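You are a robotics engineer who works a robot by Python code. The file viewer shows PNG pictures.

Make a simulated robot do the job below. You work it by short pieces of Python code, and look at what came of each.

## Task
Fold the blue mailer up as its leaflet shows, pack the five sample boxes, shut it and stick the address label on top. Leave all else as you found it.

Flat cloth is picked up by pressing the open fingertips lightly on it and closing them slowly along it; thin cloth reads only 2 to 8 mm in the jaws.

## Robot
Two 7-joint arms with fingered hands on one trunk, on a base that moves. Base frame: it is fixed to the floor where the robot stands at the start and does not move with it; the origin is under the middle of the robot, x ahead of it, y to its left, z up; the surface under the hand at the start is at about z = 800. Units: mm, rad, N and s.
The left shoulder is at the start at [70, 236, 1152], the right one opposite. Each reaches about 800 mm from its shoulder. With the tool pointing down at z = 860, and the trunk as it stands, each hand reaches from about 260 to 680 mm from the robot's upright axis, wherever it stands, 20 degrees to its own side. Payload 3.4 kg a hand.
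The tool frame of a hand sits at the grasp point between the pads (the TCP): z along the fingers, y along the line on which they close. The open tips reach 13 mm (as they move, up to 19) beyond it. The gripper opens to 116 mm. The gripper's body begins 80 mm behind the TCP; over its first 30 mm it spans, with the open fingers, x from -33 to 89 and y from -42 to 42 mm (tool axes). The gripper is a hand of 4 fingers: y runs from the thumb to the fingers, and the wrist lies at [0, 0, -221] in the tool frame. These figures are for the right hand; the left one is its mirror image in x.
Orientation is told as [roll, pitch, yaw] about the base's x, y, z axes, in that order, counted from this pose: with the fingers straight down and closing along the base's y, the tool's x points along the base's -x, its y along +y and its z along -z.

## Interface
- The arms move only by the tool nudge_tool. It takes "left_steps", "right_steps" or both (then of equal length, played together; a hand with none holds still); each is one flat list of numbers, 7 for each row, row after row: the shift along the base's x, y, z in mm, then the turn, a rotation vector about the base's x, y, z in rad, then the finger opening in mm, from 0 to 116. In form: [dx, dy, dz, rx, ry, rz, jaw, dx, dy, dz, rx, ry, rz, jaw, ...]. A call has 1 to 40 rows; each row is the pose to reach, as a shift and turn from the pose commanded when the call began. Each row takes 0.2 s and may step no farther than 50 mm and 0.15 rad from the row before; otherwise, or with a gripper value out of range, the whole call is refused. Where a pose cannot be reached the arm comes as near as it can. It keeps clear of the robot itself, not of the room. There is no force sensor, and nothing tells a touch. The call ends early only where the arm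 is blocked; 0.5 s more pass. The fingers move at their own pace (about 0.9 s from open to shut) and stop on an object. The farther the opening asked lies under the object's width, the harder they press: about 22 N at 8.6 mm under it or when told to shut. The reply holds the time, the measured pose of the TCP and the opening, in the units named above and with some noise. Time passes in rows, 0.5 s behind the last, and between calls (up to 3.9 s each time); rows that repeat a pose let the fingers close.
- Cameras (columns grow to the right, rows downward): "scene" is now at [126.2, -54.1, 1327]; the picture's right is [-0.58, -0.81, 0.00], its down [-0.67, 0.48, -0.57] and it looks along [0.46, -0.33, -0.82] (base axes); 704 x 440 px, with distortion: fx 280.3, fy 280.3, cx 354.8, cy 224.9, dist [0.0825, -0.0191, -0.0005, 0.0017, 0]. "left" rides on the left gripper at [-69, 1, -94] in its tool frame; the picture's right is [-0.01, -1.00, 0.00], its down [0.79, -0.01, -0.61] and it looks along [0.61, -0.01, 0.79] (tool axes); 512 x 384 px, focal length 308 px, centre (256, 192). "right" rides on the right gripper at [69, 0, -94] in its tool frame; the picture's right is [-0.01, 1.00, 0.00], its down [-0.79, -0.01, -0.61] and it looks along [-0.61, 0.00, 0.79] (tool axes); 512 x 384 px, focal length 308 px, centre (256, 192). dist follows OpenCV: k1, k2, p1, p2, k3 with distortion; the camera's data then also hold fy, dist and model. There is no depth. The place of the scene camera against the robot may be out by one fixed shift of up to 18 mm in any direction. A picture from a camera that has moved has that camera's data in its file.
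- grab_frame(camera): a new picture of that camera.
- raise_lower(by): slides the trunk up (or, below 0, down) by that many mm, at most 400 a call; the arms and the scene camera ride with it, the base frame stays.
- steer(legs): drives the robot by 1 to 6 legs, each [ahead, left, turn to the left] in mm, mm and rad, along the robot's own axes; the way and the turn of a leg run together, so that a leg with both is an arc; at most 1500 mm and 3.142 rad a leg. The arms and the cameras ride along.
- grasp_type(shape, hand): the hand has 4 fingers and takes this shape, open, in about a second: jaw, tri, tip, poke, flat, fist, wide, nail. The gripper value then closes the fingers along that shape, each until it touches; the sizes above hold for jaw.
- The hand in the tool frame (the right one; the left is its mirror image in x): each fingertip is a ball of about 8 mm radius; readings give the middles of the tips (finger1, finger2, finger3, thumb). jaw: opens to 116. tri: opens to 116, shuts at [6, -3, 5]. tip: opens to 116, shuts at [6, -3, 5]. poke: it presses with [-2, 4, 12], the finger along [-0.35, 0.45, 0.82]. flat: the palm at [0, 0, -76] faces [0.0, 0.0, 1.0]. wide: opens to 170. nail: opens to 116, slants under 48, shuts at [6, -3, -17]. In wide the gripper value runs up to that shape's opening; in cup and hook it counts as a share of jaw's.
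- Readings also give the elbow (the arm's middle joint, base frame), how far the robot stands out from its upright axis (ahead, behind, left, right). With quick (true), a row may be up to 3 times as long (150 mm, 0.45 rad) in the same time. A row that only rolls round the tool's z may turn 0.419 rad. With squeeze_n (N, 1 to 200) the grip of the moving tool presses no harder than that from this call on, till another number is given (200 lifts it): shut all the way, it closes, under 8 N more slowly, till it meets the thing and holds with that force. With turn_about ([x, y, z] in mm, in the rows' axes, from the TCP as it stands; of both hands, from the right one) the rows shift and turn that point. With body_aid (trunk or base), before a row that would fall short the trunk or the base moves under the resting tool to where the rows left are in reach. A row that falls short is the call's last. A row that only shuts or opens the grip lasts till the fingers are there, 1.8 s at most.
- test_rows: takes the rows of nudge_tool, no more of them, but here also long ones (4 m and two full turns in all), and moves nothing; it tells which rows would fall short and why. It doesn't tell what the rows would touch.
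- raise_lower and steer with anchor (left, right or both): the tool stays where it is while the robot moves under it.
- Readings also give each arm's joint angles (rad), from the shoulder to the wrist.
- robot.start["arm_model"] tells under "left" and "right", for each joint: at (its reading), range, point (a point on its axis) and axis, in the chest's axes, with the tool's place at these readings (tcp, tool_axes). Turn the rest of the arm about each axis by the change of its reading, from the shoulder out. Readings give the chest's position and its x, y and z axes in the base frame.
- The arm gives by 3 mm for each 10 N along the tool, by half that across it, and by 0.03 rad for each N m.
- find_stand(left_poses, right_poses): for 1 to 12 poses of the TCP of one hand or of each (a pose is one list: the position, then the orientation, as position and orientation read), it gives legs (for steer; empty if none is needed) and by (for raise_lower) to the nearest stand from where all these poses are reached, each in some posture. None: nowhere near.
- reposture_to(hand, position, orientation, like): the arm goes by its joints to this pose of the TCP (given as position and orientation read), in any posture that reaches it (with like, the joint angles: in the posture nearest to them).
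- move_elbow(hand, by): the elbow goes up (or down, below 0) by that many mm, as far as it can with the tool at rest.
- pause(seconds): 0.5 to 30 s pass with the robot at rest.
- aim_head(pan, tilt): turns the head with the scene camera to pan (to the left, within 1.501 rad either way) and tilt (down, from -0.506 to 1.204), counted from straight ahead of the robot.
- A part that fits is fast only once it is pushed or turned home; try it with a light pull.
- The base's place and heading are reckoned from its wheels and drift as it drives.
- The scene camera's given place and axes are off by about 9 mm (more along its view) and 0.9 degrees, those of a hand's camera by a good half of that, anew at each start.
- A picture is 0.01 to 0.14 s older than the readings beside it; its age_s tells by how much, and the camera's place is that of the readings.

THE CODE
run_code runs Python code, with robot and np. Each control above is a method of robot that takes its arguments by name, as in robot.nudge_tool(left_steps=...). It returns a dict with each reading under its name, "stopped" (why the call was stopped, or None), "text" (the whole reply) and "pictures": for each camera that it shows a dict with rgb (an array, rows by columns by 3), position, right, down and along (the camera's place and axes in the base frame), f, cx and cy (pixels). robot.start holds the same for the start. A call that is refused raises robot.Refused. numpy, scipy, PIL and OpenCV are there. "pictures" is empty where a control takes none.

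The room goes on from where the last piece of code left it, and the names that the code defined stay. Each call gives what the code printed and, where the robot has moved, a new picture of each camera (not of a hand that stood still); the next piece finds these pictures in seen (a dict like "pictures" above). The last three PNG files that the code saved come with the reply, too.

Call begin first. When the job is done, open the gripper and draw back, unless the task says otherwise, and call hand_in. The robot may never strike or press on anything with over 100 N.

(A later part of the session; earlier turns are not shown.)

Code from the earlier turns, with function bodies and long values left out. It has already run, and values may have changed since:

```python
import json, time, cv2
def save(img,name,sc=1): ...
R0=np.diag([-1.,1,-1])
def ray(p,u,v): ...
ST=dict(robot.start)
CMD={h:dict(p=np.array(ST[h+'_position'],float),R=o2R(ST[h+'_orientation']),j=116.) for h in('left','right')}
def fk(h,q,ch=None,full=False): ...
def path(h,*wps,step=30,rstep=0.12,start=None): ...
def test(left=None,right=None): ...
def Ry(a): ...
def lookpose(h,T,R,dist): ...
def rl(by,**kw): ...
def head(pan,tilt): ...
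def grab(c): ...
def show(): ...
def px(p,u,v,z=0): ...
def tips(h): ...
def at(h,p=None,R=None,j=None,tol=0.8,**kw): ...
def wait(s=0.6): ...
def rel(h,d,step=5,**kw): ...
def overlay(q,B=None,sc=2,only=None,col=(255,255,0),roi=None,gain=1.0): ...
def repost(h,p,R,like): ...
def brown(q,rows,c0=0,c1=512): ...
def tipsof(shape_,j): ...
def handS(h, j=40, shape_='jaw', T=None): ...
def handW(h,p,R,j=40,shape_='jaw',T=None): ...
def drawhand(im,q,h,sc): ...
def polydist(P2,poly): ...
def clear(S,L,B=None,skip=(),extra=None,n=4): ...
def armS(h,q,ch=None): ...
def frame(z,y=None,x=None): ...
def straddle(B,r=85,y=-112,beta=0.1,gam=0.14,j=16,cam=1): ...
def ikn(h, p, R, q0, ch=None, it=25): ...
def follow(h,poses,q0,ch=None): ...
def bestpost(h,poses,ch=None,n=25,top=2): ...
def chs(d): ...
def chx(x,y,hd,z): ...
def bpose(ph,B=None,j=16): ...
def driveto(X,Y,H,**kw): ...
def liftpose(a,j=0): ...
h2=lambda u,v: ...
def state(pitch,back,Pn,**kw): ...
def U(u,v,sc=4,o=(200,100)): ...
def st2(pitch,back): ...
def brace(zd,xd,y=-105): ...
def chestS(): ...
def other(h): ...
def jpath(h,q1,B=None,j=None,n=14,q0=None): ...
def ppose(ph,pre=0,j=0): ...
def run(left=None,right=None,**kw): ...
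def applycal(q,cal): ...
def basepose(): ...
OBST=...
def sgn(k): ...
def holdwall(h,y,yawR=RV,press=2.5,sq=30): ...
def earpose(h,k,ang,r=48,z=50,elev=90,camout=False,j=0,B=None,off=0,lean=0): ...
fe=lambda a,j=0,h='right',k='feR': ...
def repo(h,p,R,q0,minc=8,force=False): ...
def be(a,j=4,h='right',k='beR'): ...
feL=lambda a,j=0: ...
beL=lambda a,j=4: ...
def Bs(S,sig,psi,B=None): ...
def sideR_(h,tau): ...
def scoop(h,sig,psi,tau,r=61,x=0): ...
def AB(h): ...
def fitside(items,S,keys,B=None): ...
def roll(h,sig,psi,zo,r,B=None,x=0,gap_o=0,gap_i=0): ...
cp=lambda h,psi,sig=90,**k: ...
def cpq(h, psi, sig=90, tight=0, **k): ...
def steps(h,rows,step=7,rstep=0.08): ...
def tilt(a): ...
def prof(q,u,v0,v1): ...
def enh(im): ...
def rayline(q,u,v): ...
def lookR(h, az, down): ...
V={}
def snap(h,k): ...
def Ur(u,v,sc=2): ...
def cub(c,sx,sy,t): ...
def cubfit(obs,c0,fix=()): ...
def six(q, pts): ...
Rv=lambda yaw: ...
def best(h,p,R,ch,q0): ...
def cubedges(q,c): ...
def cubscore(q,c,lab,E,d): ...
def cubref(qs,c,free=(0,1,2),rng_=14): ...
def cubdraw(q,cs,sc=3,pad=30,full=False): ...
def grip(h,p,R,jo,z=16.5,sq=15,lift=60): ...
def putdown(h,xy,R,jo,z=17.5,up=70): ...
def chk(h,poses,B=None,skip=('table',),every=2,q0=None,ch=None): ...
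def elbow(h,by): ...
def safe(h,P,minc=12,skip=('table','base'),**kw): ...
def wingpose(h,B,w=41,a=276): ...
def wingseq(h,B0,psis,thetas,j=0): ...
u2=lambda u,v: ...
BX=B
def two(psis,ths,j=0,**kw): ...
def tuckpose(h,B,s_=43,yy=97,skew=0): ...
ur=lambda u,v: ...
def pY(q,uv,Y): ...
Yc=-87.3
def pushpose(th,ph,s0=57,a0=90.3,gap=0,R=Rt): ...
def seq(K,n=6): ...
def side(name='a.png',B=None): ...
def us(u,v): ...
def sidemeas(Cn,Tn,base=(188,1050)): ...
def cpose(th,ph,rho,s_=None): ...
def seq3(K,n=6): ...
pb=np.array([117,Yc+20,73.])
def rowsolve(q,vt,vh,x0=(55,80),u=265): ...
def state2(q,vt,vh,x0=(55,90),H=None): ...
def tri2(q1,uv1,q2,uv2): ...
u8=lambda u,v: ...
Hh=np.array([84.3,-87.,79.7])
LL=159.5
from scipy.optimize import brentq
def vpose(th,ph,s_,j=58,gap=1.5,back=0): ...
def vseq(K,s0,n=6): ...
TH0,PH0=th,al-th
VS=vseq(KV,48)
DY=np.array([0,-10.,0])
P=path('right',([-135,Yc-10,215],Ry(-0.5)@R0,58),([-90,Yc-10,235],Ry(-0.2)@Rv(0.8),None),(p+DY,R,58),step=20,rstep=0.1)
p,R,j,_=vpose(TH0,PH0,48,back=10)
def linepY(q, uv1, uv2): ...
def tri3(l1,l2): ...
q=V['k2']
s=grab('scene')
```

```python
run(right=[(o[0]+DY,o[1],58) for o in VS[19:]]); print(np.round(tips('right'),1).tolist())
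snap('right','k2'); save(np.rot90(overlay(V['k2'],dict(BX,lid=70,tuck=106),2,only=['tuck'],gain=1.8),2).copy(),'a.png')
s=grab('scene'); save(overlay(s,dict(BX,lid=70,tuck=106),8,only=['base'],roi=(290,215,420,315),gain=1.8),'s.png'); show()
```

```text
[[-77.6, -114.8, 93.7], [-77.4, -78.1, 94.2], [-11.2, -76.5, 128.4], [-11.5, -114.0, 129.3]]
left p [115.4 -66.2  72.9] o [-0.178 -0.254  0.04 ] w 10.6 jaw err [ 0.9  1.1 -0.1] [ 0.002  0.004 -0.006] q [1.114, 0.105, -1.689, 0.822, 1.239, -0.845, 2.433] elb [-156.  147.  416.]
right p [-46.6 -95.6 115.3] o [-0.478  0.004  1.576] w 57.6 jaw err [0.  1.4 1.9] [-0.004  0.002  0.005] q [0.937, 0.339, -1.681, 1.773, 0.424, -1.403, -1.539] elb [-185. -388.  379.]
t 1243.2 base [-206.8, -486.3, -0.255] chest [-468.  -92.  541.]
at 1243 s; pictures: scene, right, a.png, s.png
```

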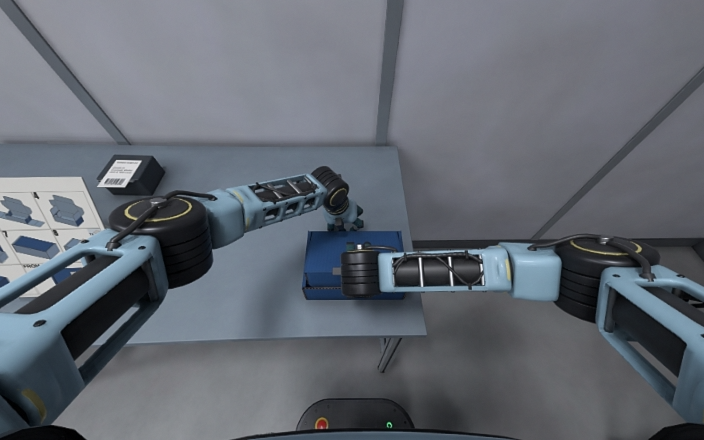

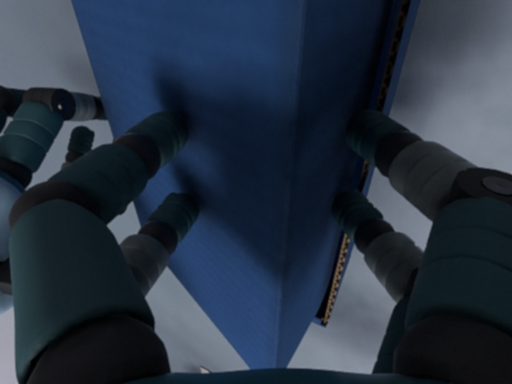

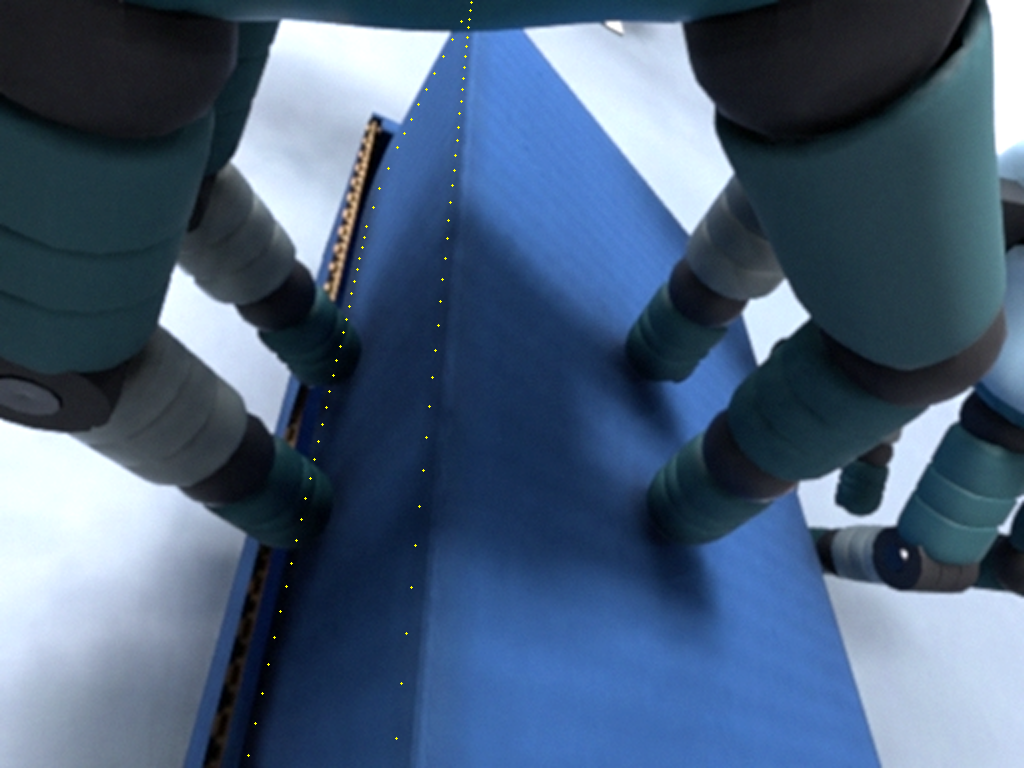

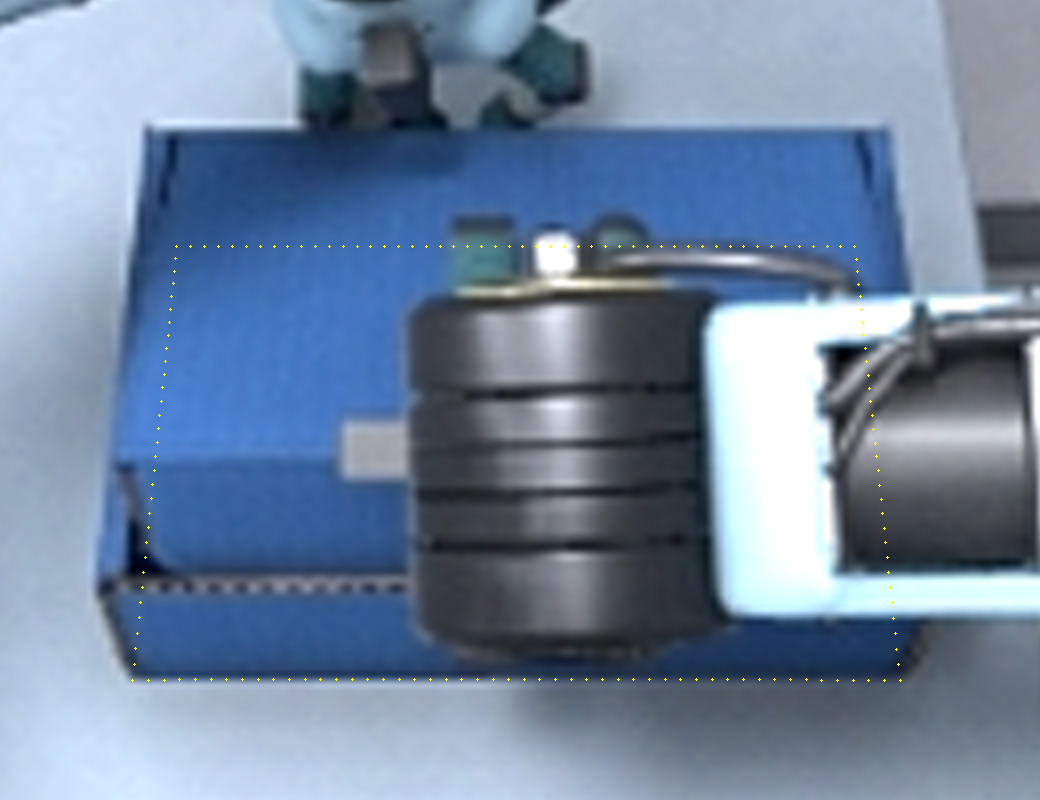

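```python
def twoball(Fb,th,j=68,gap=0):
    t=np.radians(th); e=np.array([np.sin(t),0,-np.cos(t)]); m=np.array([np.cos(t),0,np.sin(t)]); C=Hh-LL*e; Fb=np.array([Fb[0],Hh[1],Fb[1]])
    sb=brentq(lambda x:np.linalg.norm(C+x*e+(9.3+gap)*m-Fb)-(j+16),15,130); Bb=C+sb*e+(9.3+gap)*m
    y=(Fb-Bb)/(j+16); x=np.array([0,-1.,0]); z=np.cross(x,y)
    return (Fb+Bb)/2-5*z+DY,np.c_[x,y,z],j
P=[twoball((-82,92.5),70,63,1.5),twoball((-87,92.5),70,68,1.5),twoball((-90,92),70.3,68,1),twoball((-90.5,86),70.6,68,0.5),twoball((-90,79),71,68)]
P+=[twoball((-89.3,z),t_) for z,t_ in zip(np.linspace(76,72,8),np.linspace(72,82,8))]
run(right=P); print(np.round(tips('right'),1).tolist())
snap('right','k2'); save(np.rot90(overlay(V['k2'],dict(BX,lid=82,tuck=96),2,only=['lid','front'],gain=1.8),2).copy(),'a.png')
s=grab('scene'); save(overlay(s,dict(BX,lid=82,tuck=96),8,only=['base'],roi=(290,215,420,315),gain=1.8),'s.png'); show()
```

```text
[[-86.9, -114.1, 71.7], [-87.4, -76.8, 73.0], [-10.5, -76.5, 102.7], [-9.1, -114.5, 102.8]]
left p [114.  -66.5  72.6] o [-0.178 -0.254  0.042] w 10.6 jaw err [-0.5  0.8 -0.4] [ 0.002  0.004 -0.004] q [1.114, 0.106, -1.691, 0.824, 1.239, -0.845, 2.435] elb [-156.  147.  416.]
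right p [-49.9 -95.6  92.3] o [-0.377 -0.003  1.575] w 67.6 jaw err [2.1 1.4 0.4] [ 0.003 -0.006  0.004] q [0.92, 0.325, -1.662, 1.693, 0.522, -1.349, -1.599] elb [-188. -388.  375.]
t 1246.9 base [-206.8, -486.3, -0.255] chest [-468.  -92.  541.]
at 1247 s; pictures: scene, right, a.png, s.png
```

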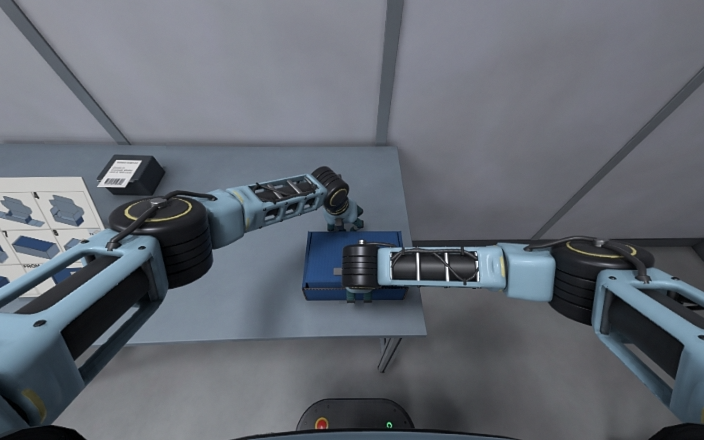

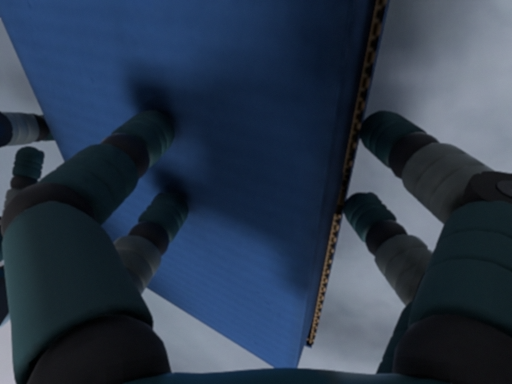

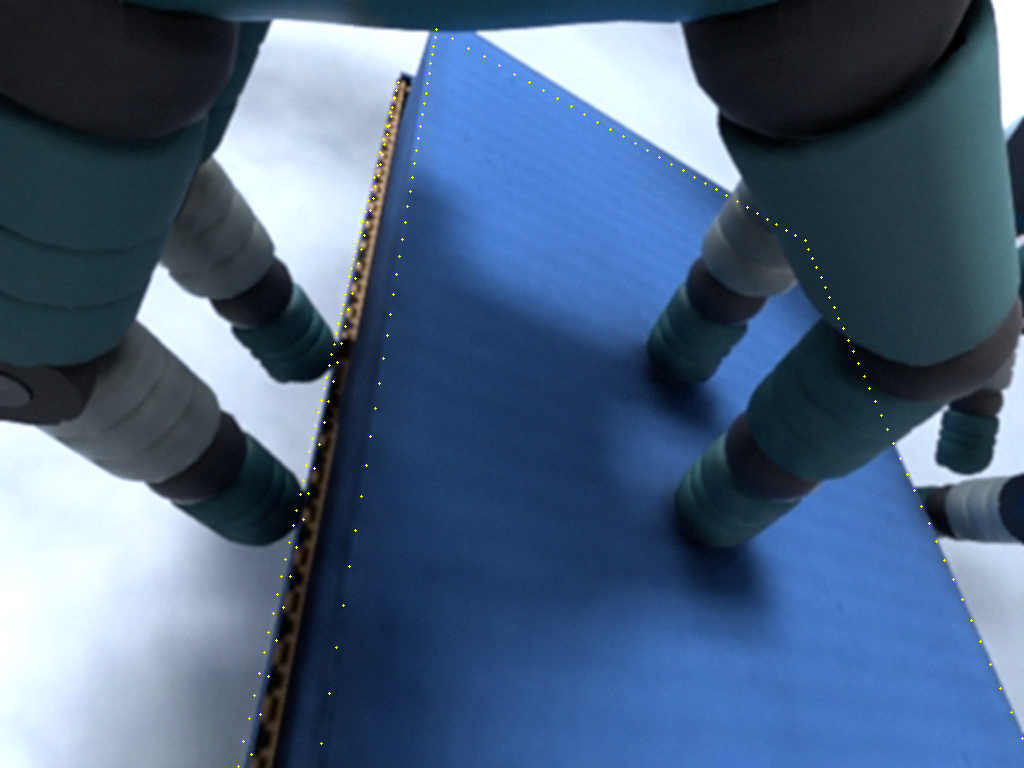

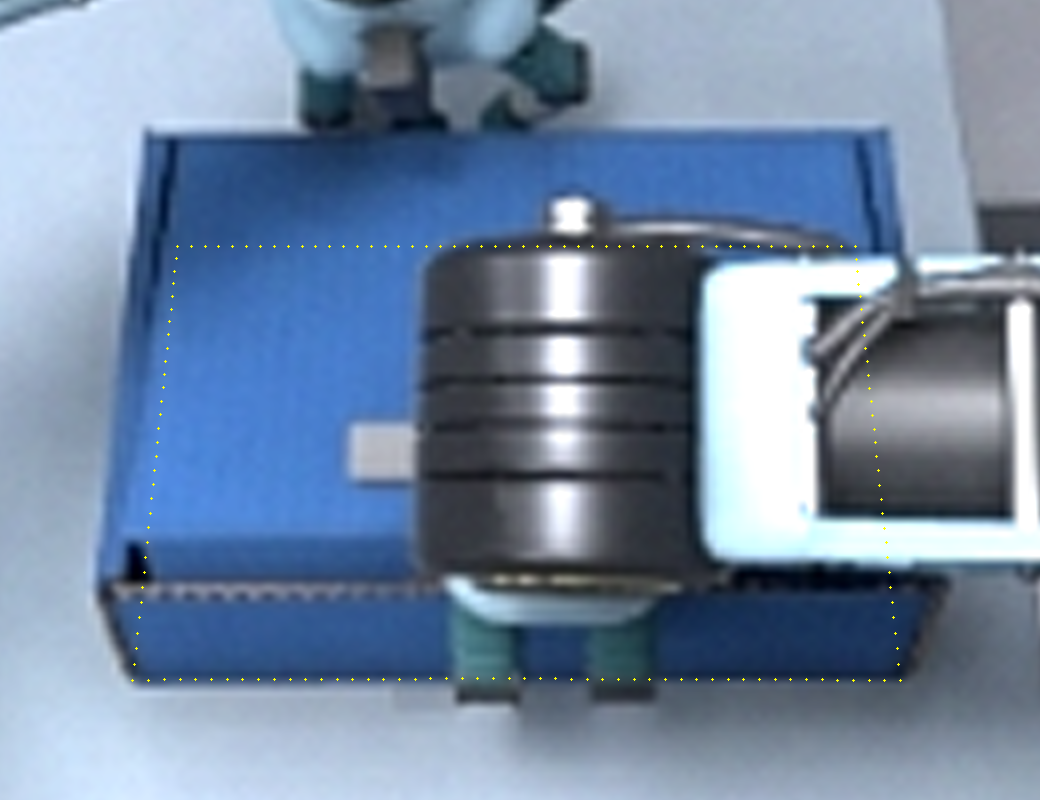

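```python
rel('left',[2,0,0],step=2)
P=[twoball((-90.3,z),t_) for z,t_ in zip(np.linspace(72,70,8),np.linspace(83,90.5,8))]
run(right=P); print(np.round(tips('right'),1).tolist())
snap('right','k2'); save(np.rot90(overlay(V['k2'],dict(BX,lid=90,tuck=90),2,only=['lid','front'],gain=1.8),2).copy(),'a.png')
s=grab('scene'); save(overlay(s,dict(BX,lid=90,tuck=90),8,only=['base'],roi=(290,215,420,315),gain=1.8),'s.png'); show()
```

```text
[[-88.1, -114.3, 70.4], [-88.5, -77.0, 71.6], [-7.5, -76.8, 89.4], [-6.5, -112.9, 89.8]]
left p [116.2 -65.9  74.3] o [-0.18  -0.257  0.044] w 10.9 jaw err [-0.3  1.4  1.3] [ 0.001  0.001 -0.002] q [1.112, 0.103, -1.688, 0.813, 1.241, -0.843, 2.429] elb [-157.  148.  413.]
right p [-48.7 -95.5  85.1] o [-0.228 -0.001  1.576] w 67.3 jaw err [1.7 1.5 1.1] [ 0.001 -0.01   0.005] q [0.927, 0.298, -1.606, 1.588, 0.71, -1.332, -1.728] elb [-185. -379.  379.]
t 1250.0 base [-206.8, -486.3, -0.255] chest [-469.  -92.  541.]
at 1250 s; pictures: scene, right, a.png, s.png
```

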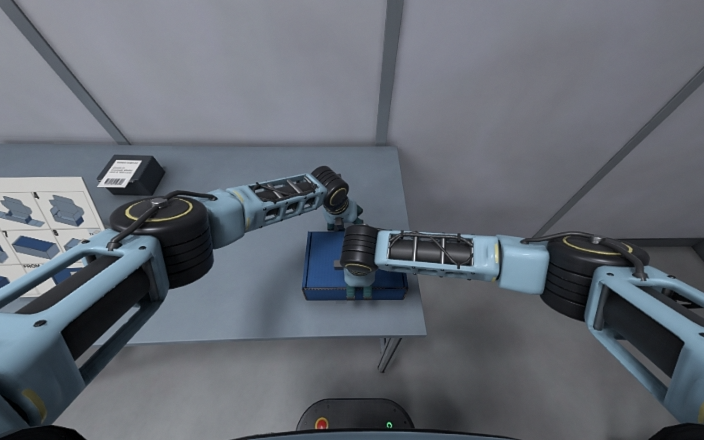

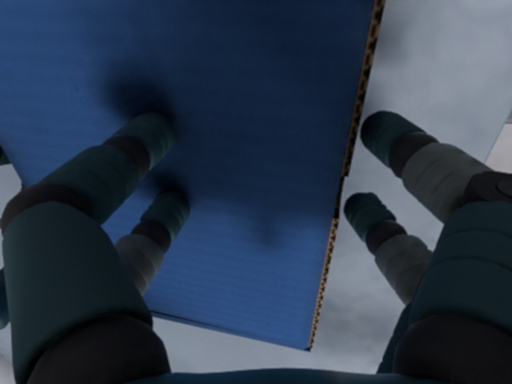

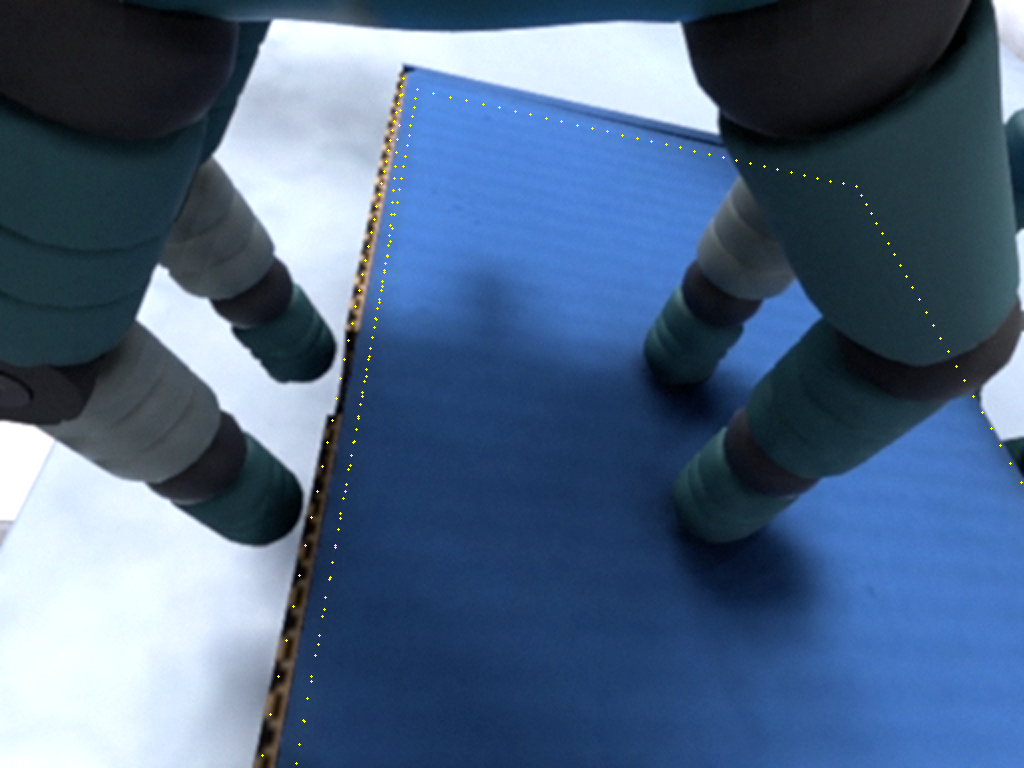

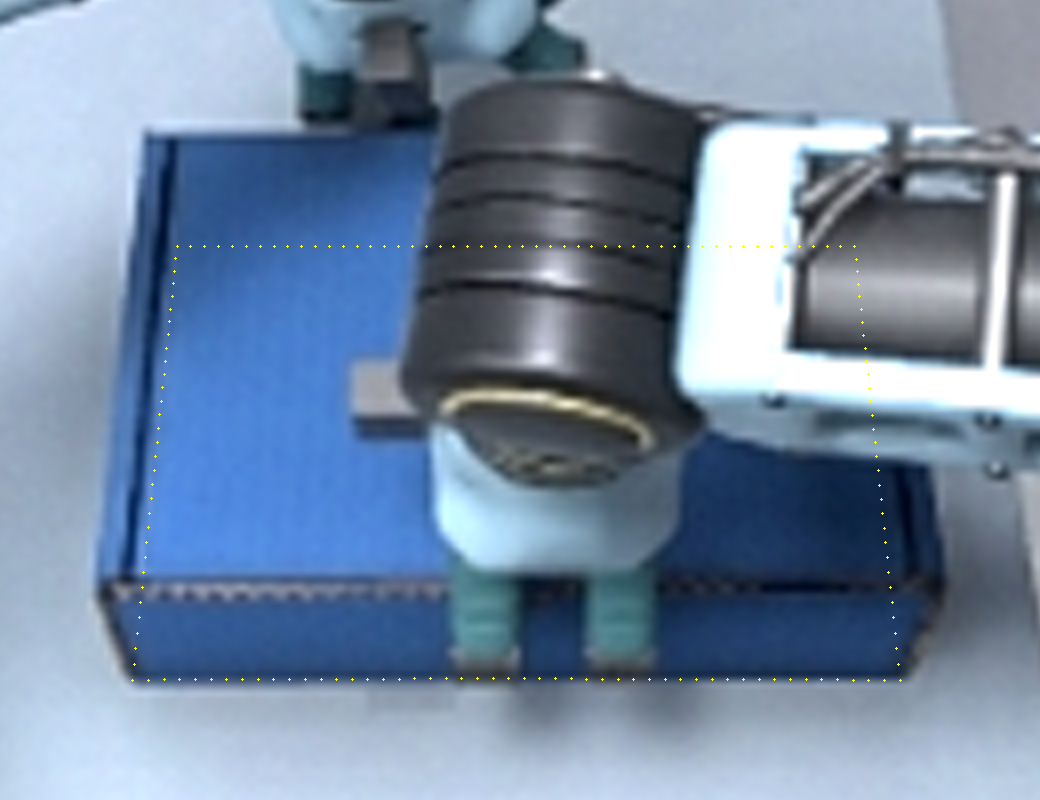

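```python
rel('right',[0,0,-2.5],step=1.3); wait(0.5); print(np.round(tips('right'),1).tolist())
snap('right','k2'); save(np.rot90(enh(V['k2']['rgb']),2).copy(),'b.png',2)
rel('right',[-2,0,12],step=4); rel('right',[-3,0,50],step=15)
safe('left',path('left',(CMD['left']['p']+[14,0,0],None,None),step=7)+path('left',(pb+[16,0,60],None,None),(pb+[0,90,100],None,None),([60,170,200],Rv(2*np.pi-1.2),116),step=25,start=(CMD['left']['p']+[14,0,0],CMD['left']['R'],10)),minc=-5)
Rl=lookR('left',-np.pi/2,0.3); pl=lookpose('left',[-10,30,80],Rl,230); print(pl.round())
BX.update(lid=90,tuck=90)
safe('left',path('left',([30,190,200],Rv(np.pi),116),step=25)); safe('left',path('left',([-10,190,170],Rv(np.pi/2+0.3),116),(pl,Rl,116),step=25))
Rr=lookR('right',0,0.45); pr=lookpose('right',[-80,-87,70],Rr,250); print(pr.round())
a=snap('left','k1'); save(enh(a),'a.png',2)
```

```text
[[-89.6, -115.4, 69.3], [-90.0, -78.1, 70.4], [-7.3, -77.1, 90.4], [-8.2, -113.9, 89.6]]
clear 0.4 ((5.1, 'back', 'dist1'), 0)
[-11. 139. 111.]
clear 0.71 ((130.5, 'sideL', 'tip0'), 12)
clear -0.05 ((80.8, 'sideL', 'tip1'), 16)
[-201.  -87.  125.]
at 1270 s; pictures: scene, right, left, b.png, a.png
```

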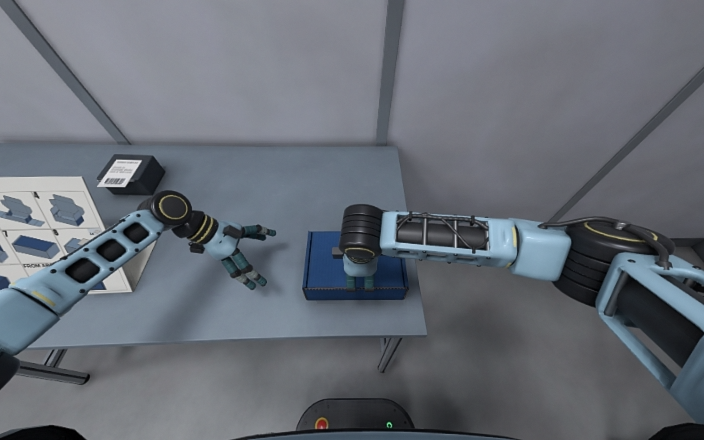

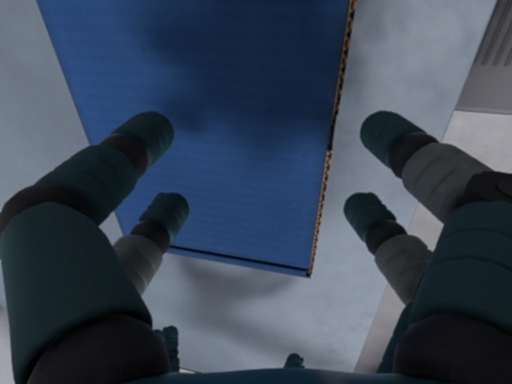

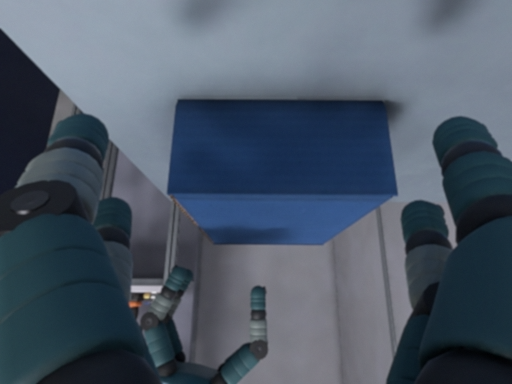

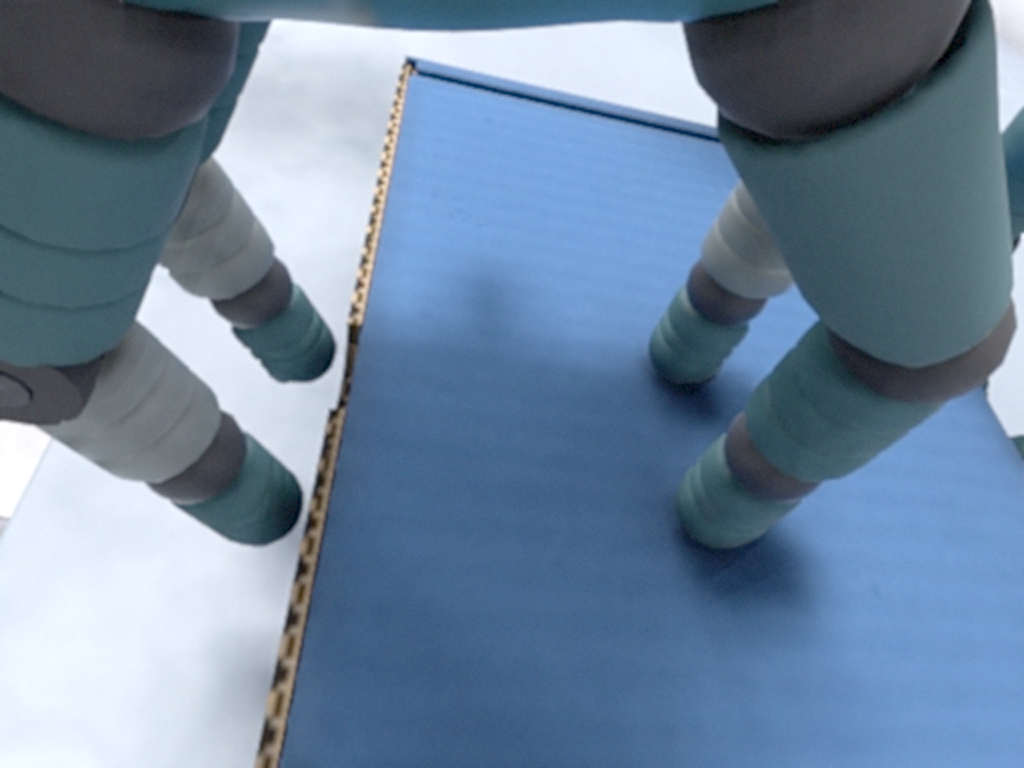

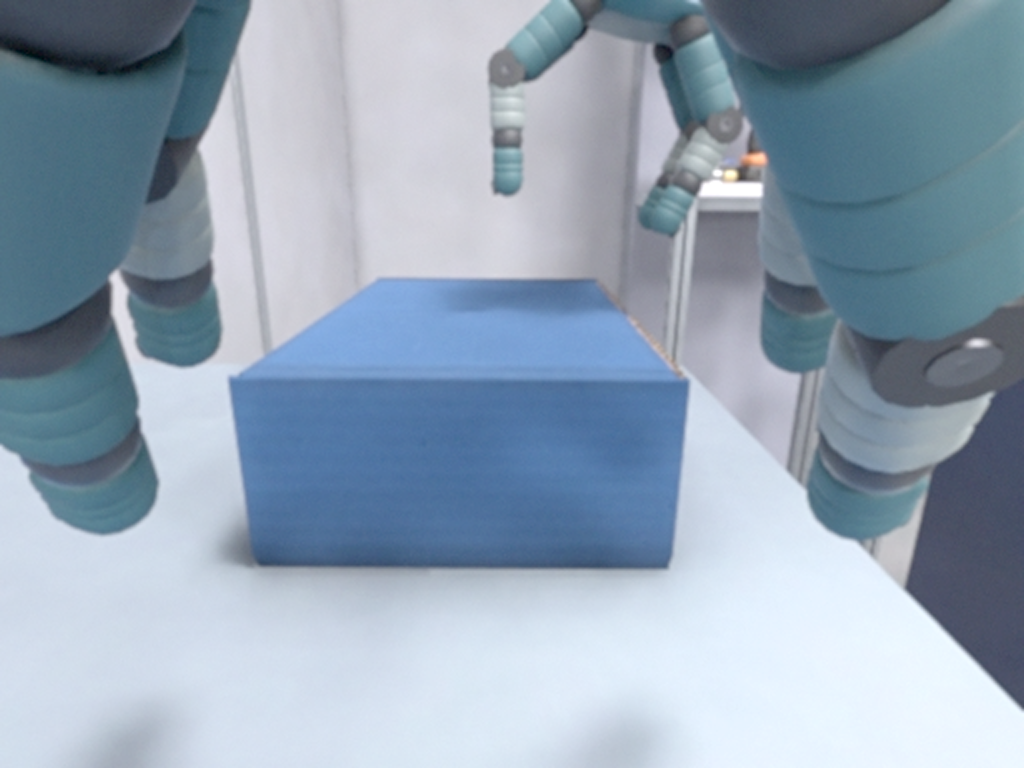

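```python
safe('right',path('right',([-50,-120,190],Rv(1.2),None),([-40,-330,230],Rv(0.8),40),step=25))
safe('left',path('left',([-20,190,200],Rv(np.pi/2+0.5),116),([-30,220,280],Rv(np.pi),116),step=25))
driveto(-520,-92,0.0); driveto(-520,330,0.0); head(0.2,0.85); show()
Rl=lookR('left',0.0,0.55); pl=lookpose('left',[-10,590,70],Rl,290); print(pl.round())
P=path('left',([-130,590,230],Rl,116),(pl,Rl,116),step=25); print(chk('left',P)); print(test(left=P)[:200])
```

```text
clear 0.41 ((56.1, 'lid', 'tip1'), 0)
clear 0.19 ((88.5, 'sideL', 'tip1'), 0)
base [-520.34   -92.244   -0.002]
base [-522.991  330.711    0.012]
left p [-82.9 646.7 278.4] o [-0.003  0.003 -3.139] w 116.0 jaw err [-1.3  1.5 -1.5] [0. 0. 0.] q [0.691, 1.058, -0.642, 1.932, 1.234, -1.806, -0.937] elb [-342.  800.  440.]
right p [-87.5  97.  232. ] o [-0.005 -0.001  0.814] w 39.9 jaw err [-0.1  1.6  1.1] [-0.003 -0.    -0.001] q [0.953, 1.021, -1.131, 1.977, 1.243, -1.595, -1.492] elb [-299. -121.  458.]
t 1282.4 base [-145.4, -66.1, -0.251] chest [-515.  331.  542.]
[-159.  588.  158.]
(0.11, [((148.9, 'leaflet', 'tip1'), 0), ((152.6, 'leaflet', 'tip2'), 7)])
every row is in reach
left fingertips at the last pose, as now bent (base frame): [[240.0, 30.0, 946.0], [274.0, 21.0, 960.0], [309.0, 148.0, 959.0], [274.0, 157.0, 946.0]]
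at 1282 s; pictures: scene, right, left
```

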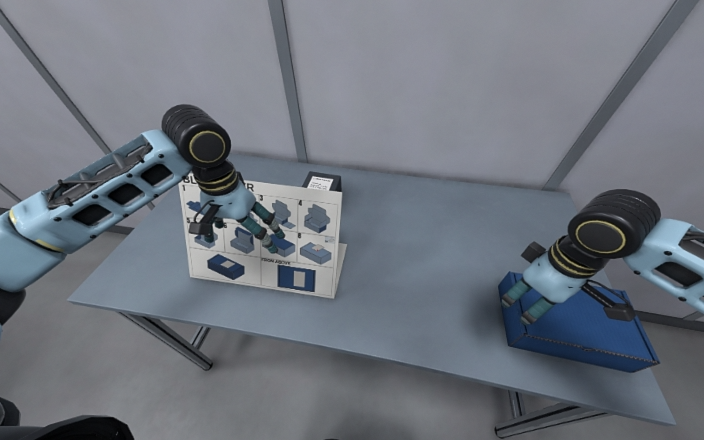

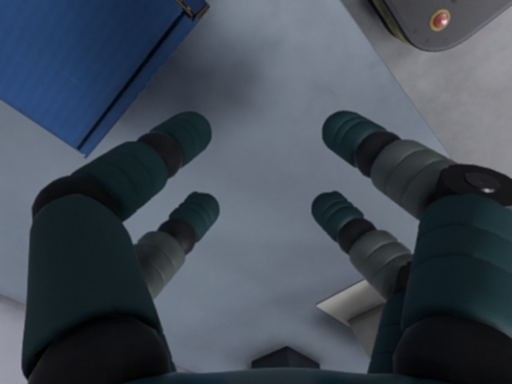

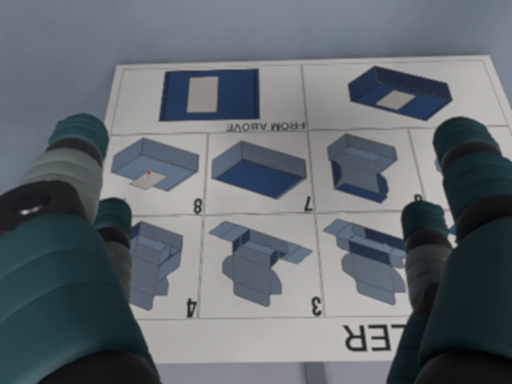

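```python
pl=lookpose('left',[-10,585,62],Rl,235); print(pl.round())
safe('left',path('left',([-115,590,220],Rl,116),(pl,Rl,116),step=25),minc=40)
a=snap('left','lf'); save(a,'a.png',2)
```

```text
[-112.  584.  121.]
clear 0.18 ((93.7, 'leaflet', 'tip2'), 7)
at 1286 s; pictures: scene, left, a.png
```

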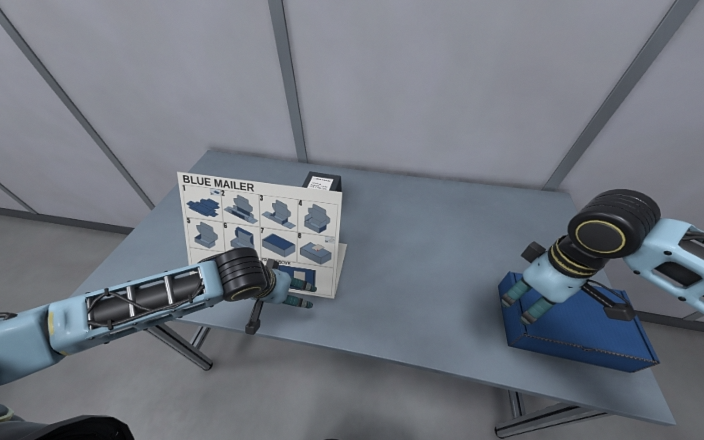

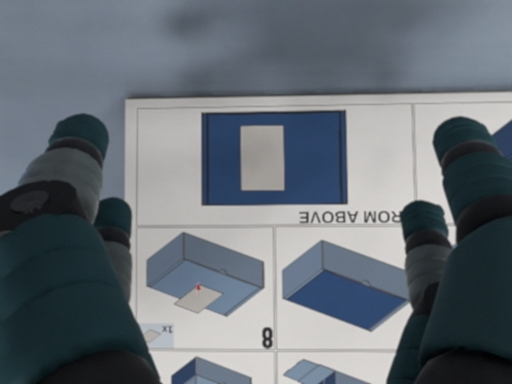

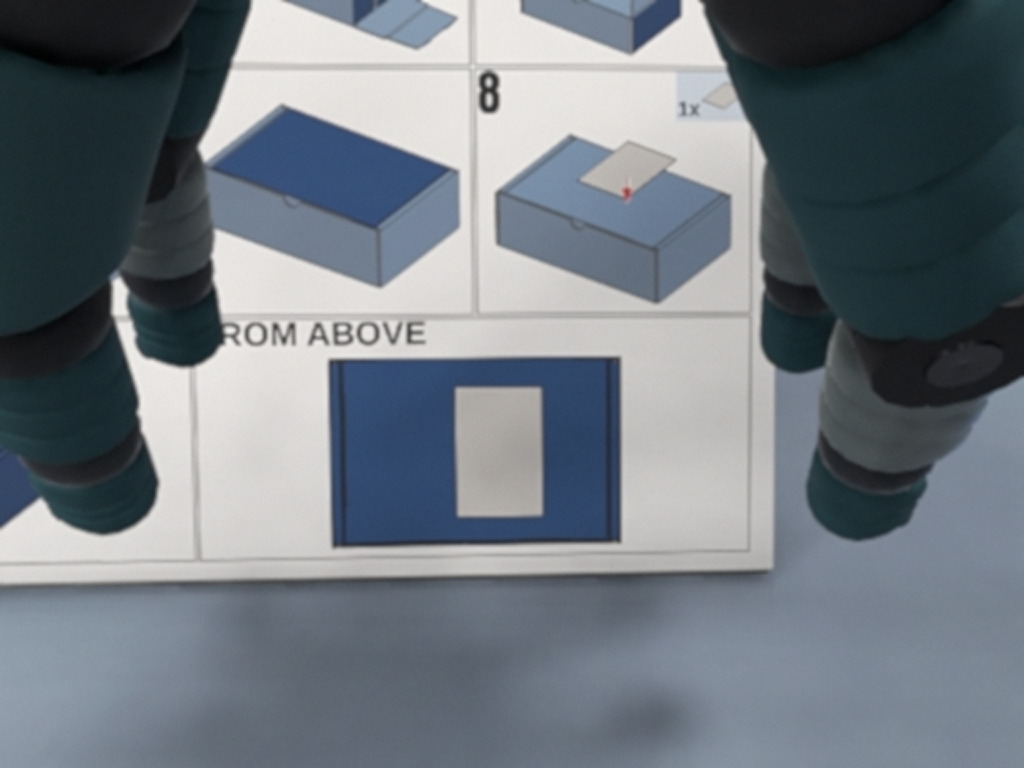

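```python
Hm=cv2.getPerspectiveTransform(np.float32([(331,360),(620,356),(620,541),(333,546)]),np.float32([(83.5,127),(83.5,-127),(-83.5,-127),(-83.5,127)]))
print(cv2.perspectiveTransform(np.float32([[(455,387),(542,386),(542,516),(456,517)]]),Hm).round(1))
safe('left',path('left',(pl+[0,205,0],Rl,116),step=25),minc=40)
a=snap('left','lf2'); save(cv2.resize(a[130:320,110:390],None,fx=4,fy=4,interpolation=cv2.INTER_CUBIC),'a.png')
```

```text
[[[ 57.8  18.5]
  [ 57.6 -58.1]
  [-59.6 -57.8]
  [-59.2  18.3]]]
clear 0.42 ((93.7, 'leaflet', 'tip2'), 0)
at 1289 s; pictures: scene, left, a.png
```

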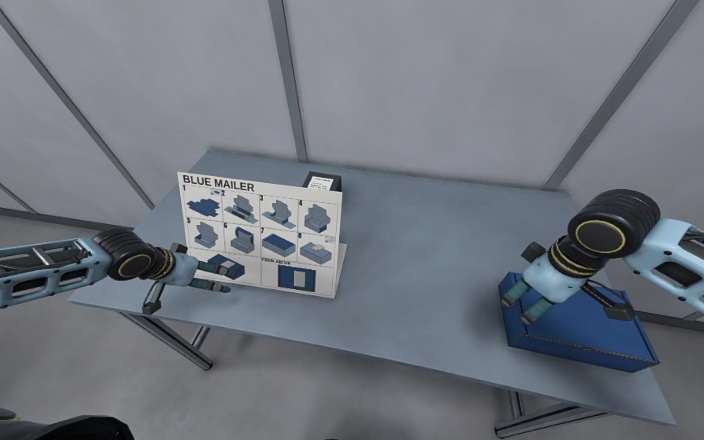

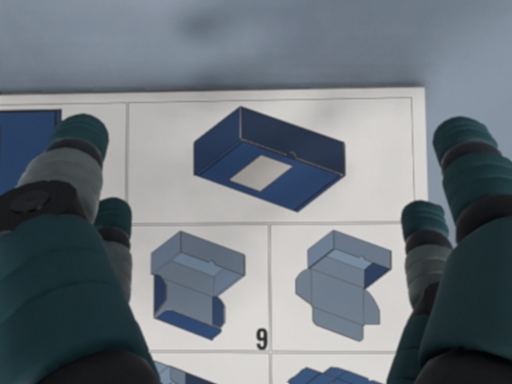

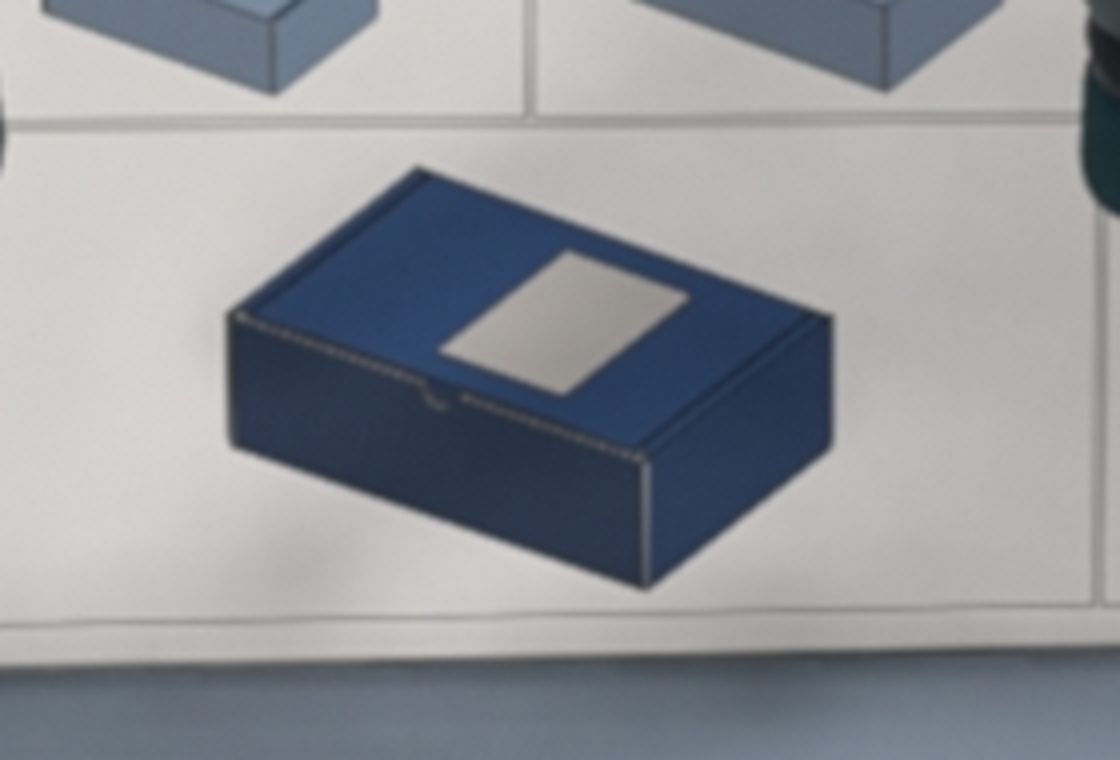

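```python
def sideR(az,camside,pitch=0,h='right'):
    z=np.array([np.cos(az)*np.cos(pitch),np.sin(az)*np.cos(pitch),-np.sin(pitch)]); l=np.array([-np.sin(az),np.cos(az),0])  # l = to the left of the tool
    x=l*camside*(1 if h=='right' else -1)
    return frame(z,x=x)
for st in[(-300,400,0.4,400),(-280,380,0.5,440),(-300,350,0.4,380)]:
    ch=chx(*st)
    for az in(60,80):
        for cs in(1,-1):
            R=sideR(np.radians(az),cs); G=np.array([250,590,72.])
            poses=[(G-90*R[:,2],R),(G,R),(G+[-20,0,50],R),(G+[-20,-120,80],R)]
            o=bestpost('right',poses,ch,n=16,top=2); print(st,az,cs,[(round(m,2),Q[1].round(1).tolist(),fk('right',Q[1],ch,True)[2][3].round().tolist()) for m,Q in o[:1]])
print(ST['right_joint angles'])
```

```text
(-300, 400, 0.4, 400) 60 1 [(np.float64(0.48), [0.1, 0.1, -0.3, 1.4, -1.2, 0.4, 1.3], [-98.0, 216.0, 130.0])]
(-300, 400, 0.4, 400) 60 -1 [(np.float64(0.56), [0.5, 0.6, -1.1, 1.4, -2.0, -0.4, -0.4], [16.0, 145.0, 189.0])]
(-300, 400, 0.4, 400) 80 1 [(np.float64(0.8), [0.8, 0.6, -1.5, 1.2, 0.6, 0.6, 0.5], [73.0, 161.0, 242.0])]
(-300, 400, 0.4, 400) 80 -1 [(np.float64(0.46), [0.3, 0.3, -0.5, 1.2, 2.3, -0.7, 1.2], [-13.0, 186.0, 162.0])]
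(-280, 380, 0.5, 440) 60 1 [(np.float64(0.57), [0.1, 0.3, -0.5, 1.4, -0.2, 0.3, 0.5], [-41.0, 175.0, 176.0])]
(-280, 380, 0.5, 440) 60 -1 [(np.float64(0.58), [0.3, 0.5, -0.9, 1.4, -2.2, -0.4, -0.3], [21.0, 151.0, 205.0])]
(-280, 380, 0.5, 440) 80 1 [(np.float64(0.78), [0.6, 0.6, -1.3, 1.2, 0.4, 0.6, 0.4], [82.0, 159.0, 248.0])]
(-280, 380, 0.5, 440) 80 -1 [(np.float64(0.69), [0.3, 0.5, -0.7, 1.2, -0.3, 0.6, -2.3], [33.0, 166.0, 208.0])]
(-300, 350, 0.4, 380) 60 1 [(np.float64(0.52), [0.2, 0.1, -0.5, 1.4, -1.0, 0.2, 1.2], [-62.0, 175.0, 119.0])]
(-300, 350, 0.4, 380) 60 -1 [(np.float64(0.52), [0.7, 0.5, -1.4, 1.4, 1.6, 0.5, 2.5], [56.0, 133.0, 196.0])]
(-300, 350, 0.4, 380) 80 1 [(np.float64(0.78), [0.9, 0.5, -1.6, 1.1, 0.7, 0.6, 0.4], [84.0, 146.0, 232.0])]
(-300, 350, 0.4, 380) 80 -1 [(np.float64(0.77), [0.6, 0.4, -1.0, 1.1, -0.2, 0.5, -2.2], [39.0, 144.0, 178.0])]
[0.953, 1.019, -1.131, 1.976, 1.243, -1.595, -1.494]
at 1289 s; pictures: none, as the robot has not moved
```

```python
safe('left',path('left',([-200,830,200],Rv(np.pi+0.2),60),([-270,830,260],Rv(np.pi+0.3),None),step=25),minc=40)
driveto(-500,370,0.4); driveto(-305,370,0.4); head(0,0.9); show()
Rr=lookR('right',1.2,0.6); pr=lookpose('right',[300,615,60],Rr,270); print(pr.round())
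OBST['disp'][1][2]=71
P=path('right',(pr,Rr,116),step=25); print(chk('right',P)); print(test(right=P)[:100])
```

```text
clear 0.34 ((110.7, 'leaflet', 'tip1'), 0)
base [-497.031  370.84     0.413]
base [-304.777  366.057    0.394]
left p [-265.1  925.1  259. ] o [ 0.001  0.002 -2.453] w 59.1 jaw err [1.7 0.1 0.5] [-0.001  0.001 -0.   ] q [0.353, 2.248, -1.042, 2.161, 1.911, -0.784, -1.306] elb [-457.  808.  691.]
right p [181.9 315.5 231.6] o [-0.004 -0.003  1.203] w 39.9 jaw err [ 1.1 -0.4 -2. ] [0. 0. 0.] q [0.953, 1.019, -1.131, 1.974, 1.243, -1.595, -1.494] elb [ 66.  31. 456.]
t 1298.0 base [74.5, -88.6, 0.131] chest [-305.  369.  541.]
[254. 496. 144.]
(0.46, [((65.6, 'leaflet', 'prox1'), 4), ((75.4, 'leaflet', 'prox1'), 2)])
every row is in reach
right fingertips at the last pose, as now bent (base frame): [[616.0, -106.0,
at 1298 s; pictures: scene, right, left
```

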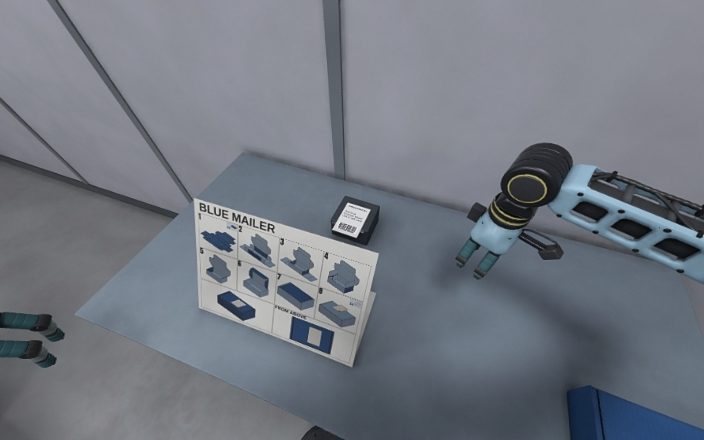

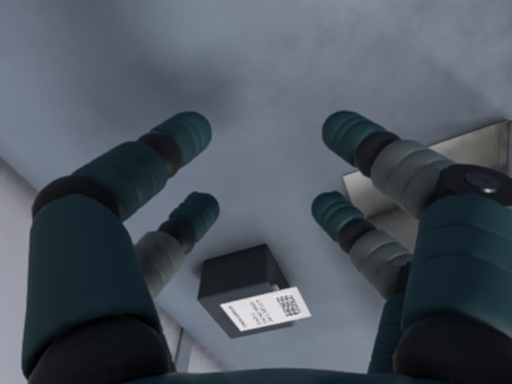

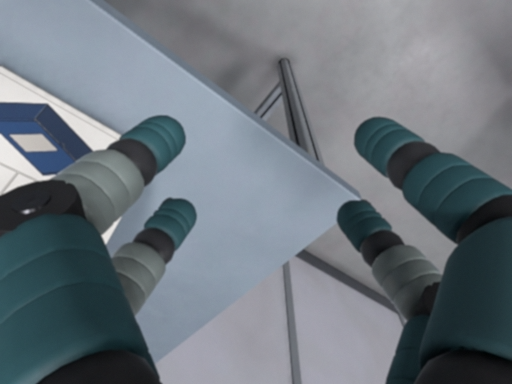

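```python
q=grab('right'); print('leaflet base corners',px(q,343,176,0).round(),px(q,508,121,0).round())
Rr=lookR('right',1.35,0.7); pr=lookpose('right',[300,610,65],Rr,250); print(pr.round())
safe('right',path('right',([240,380,200],None,116),(pr,Rr,116),step=25),minc=35)
a=snap('right','d1'); save(a,'a.png',2)
rl(-110,anchor='right'); show()
```

```text
leaflet base corners [138. 502.   0.] [-54. 495.   0.]
[277. 509. 148.]
clear 0.42 ((72.2, 'disp', 'tip1'), 9)
left p [-266.5  925.   149.2] o [ 0.001  0.002 -2.453] w 59.1 jaw err [0. 0. 0.] [0. 0. 0.] q [0.351, 2.246, -1.044, 2.161, 1.908, -0.78, -1.306] elb [-458.  812.  580.]
right p [279.6 507.4 147.9] o [-0.003 -0.209  1.349] w 115.1 jaw err [0. 0. 0.] [0. 0. 0.] q [1.185, 0.386, -1.141, 1.196, 1.183, -1.477, -1.812] elb [109. 204. 345.]
t 1304.3 base [74.5, -88.6, 0.131] chest [-304.  371.  433.]
at 1304 s; pictures: scene, right, left, a.png
```

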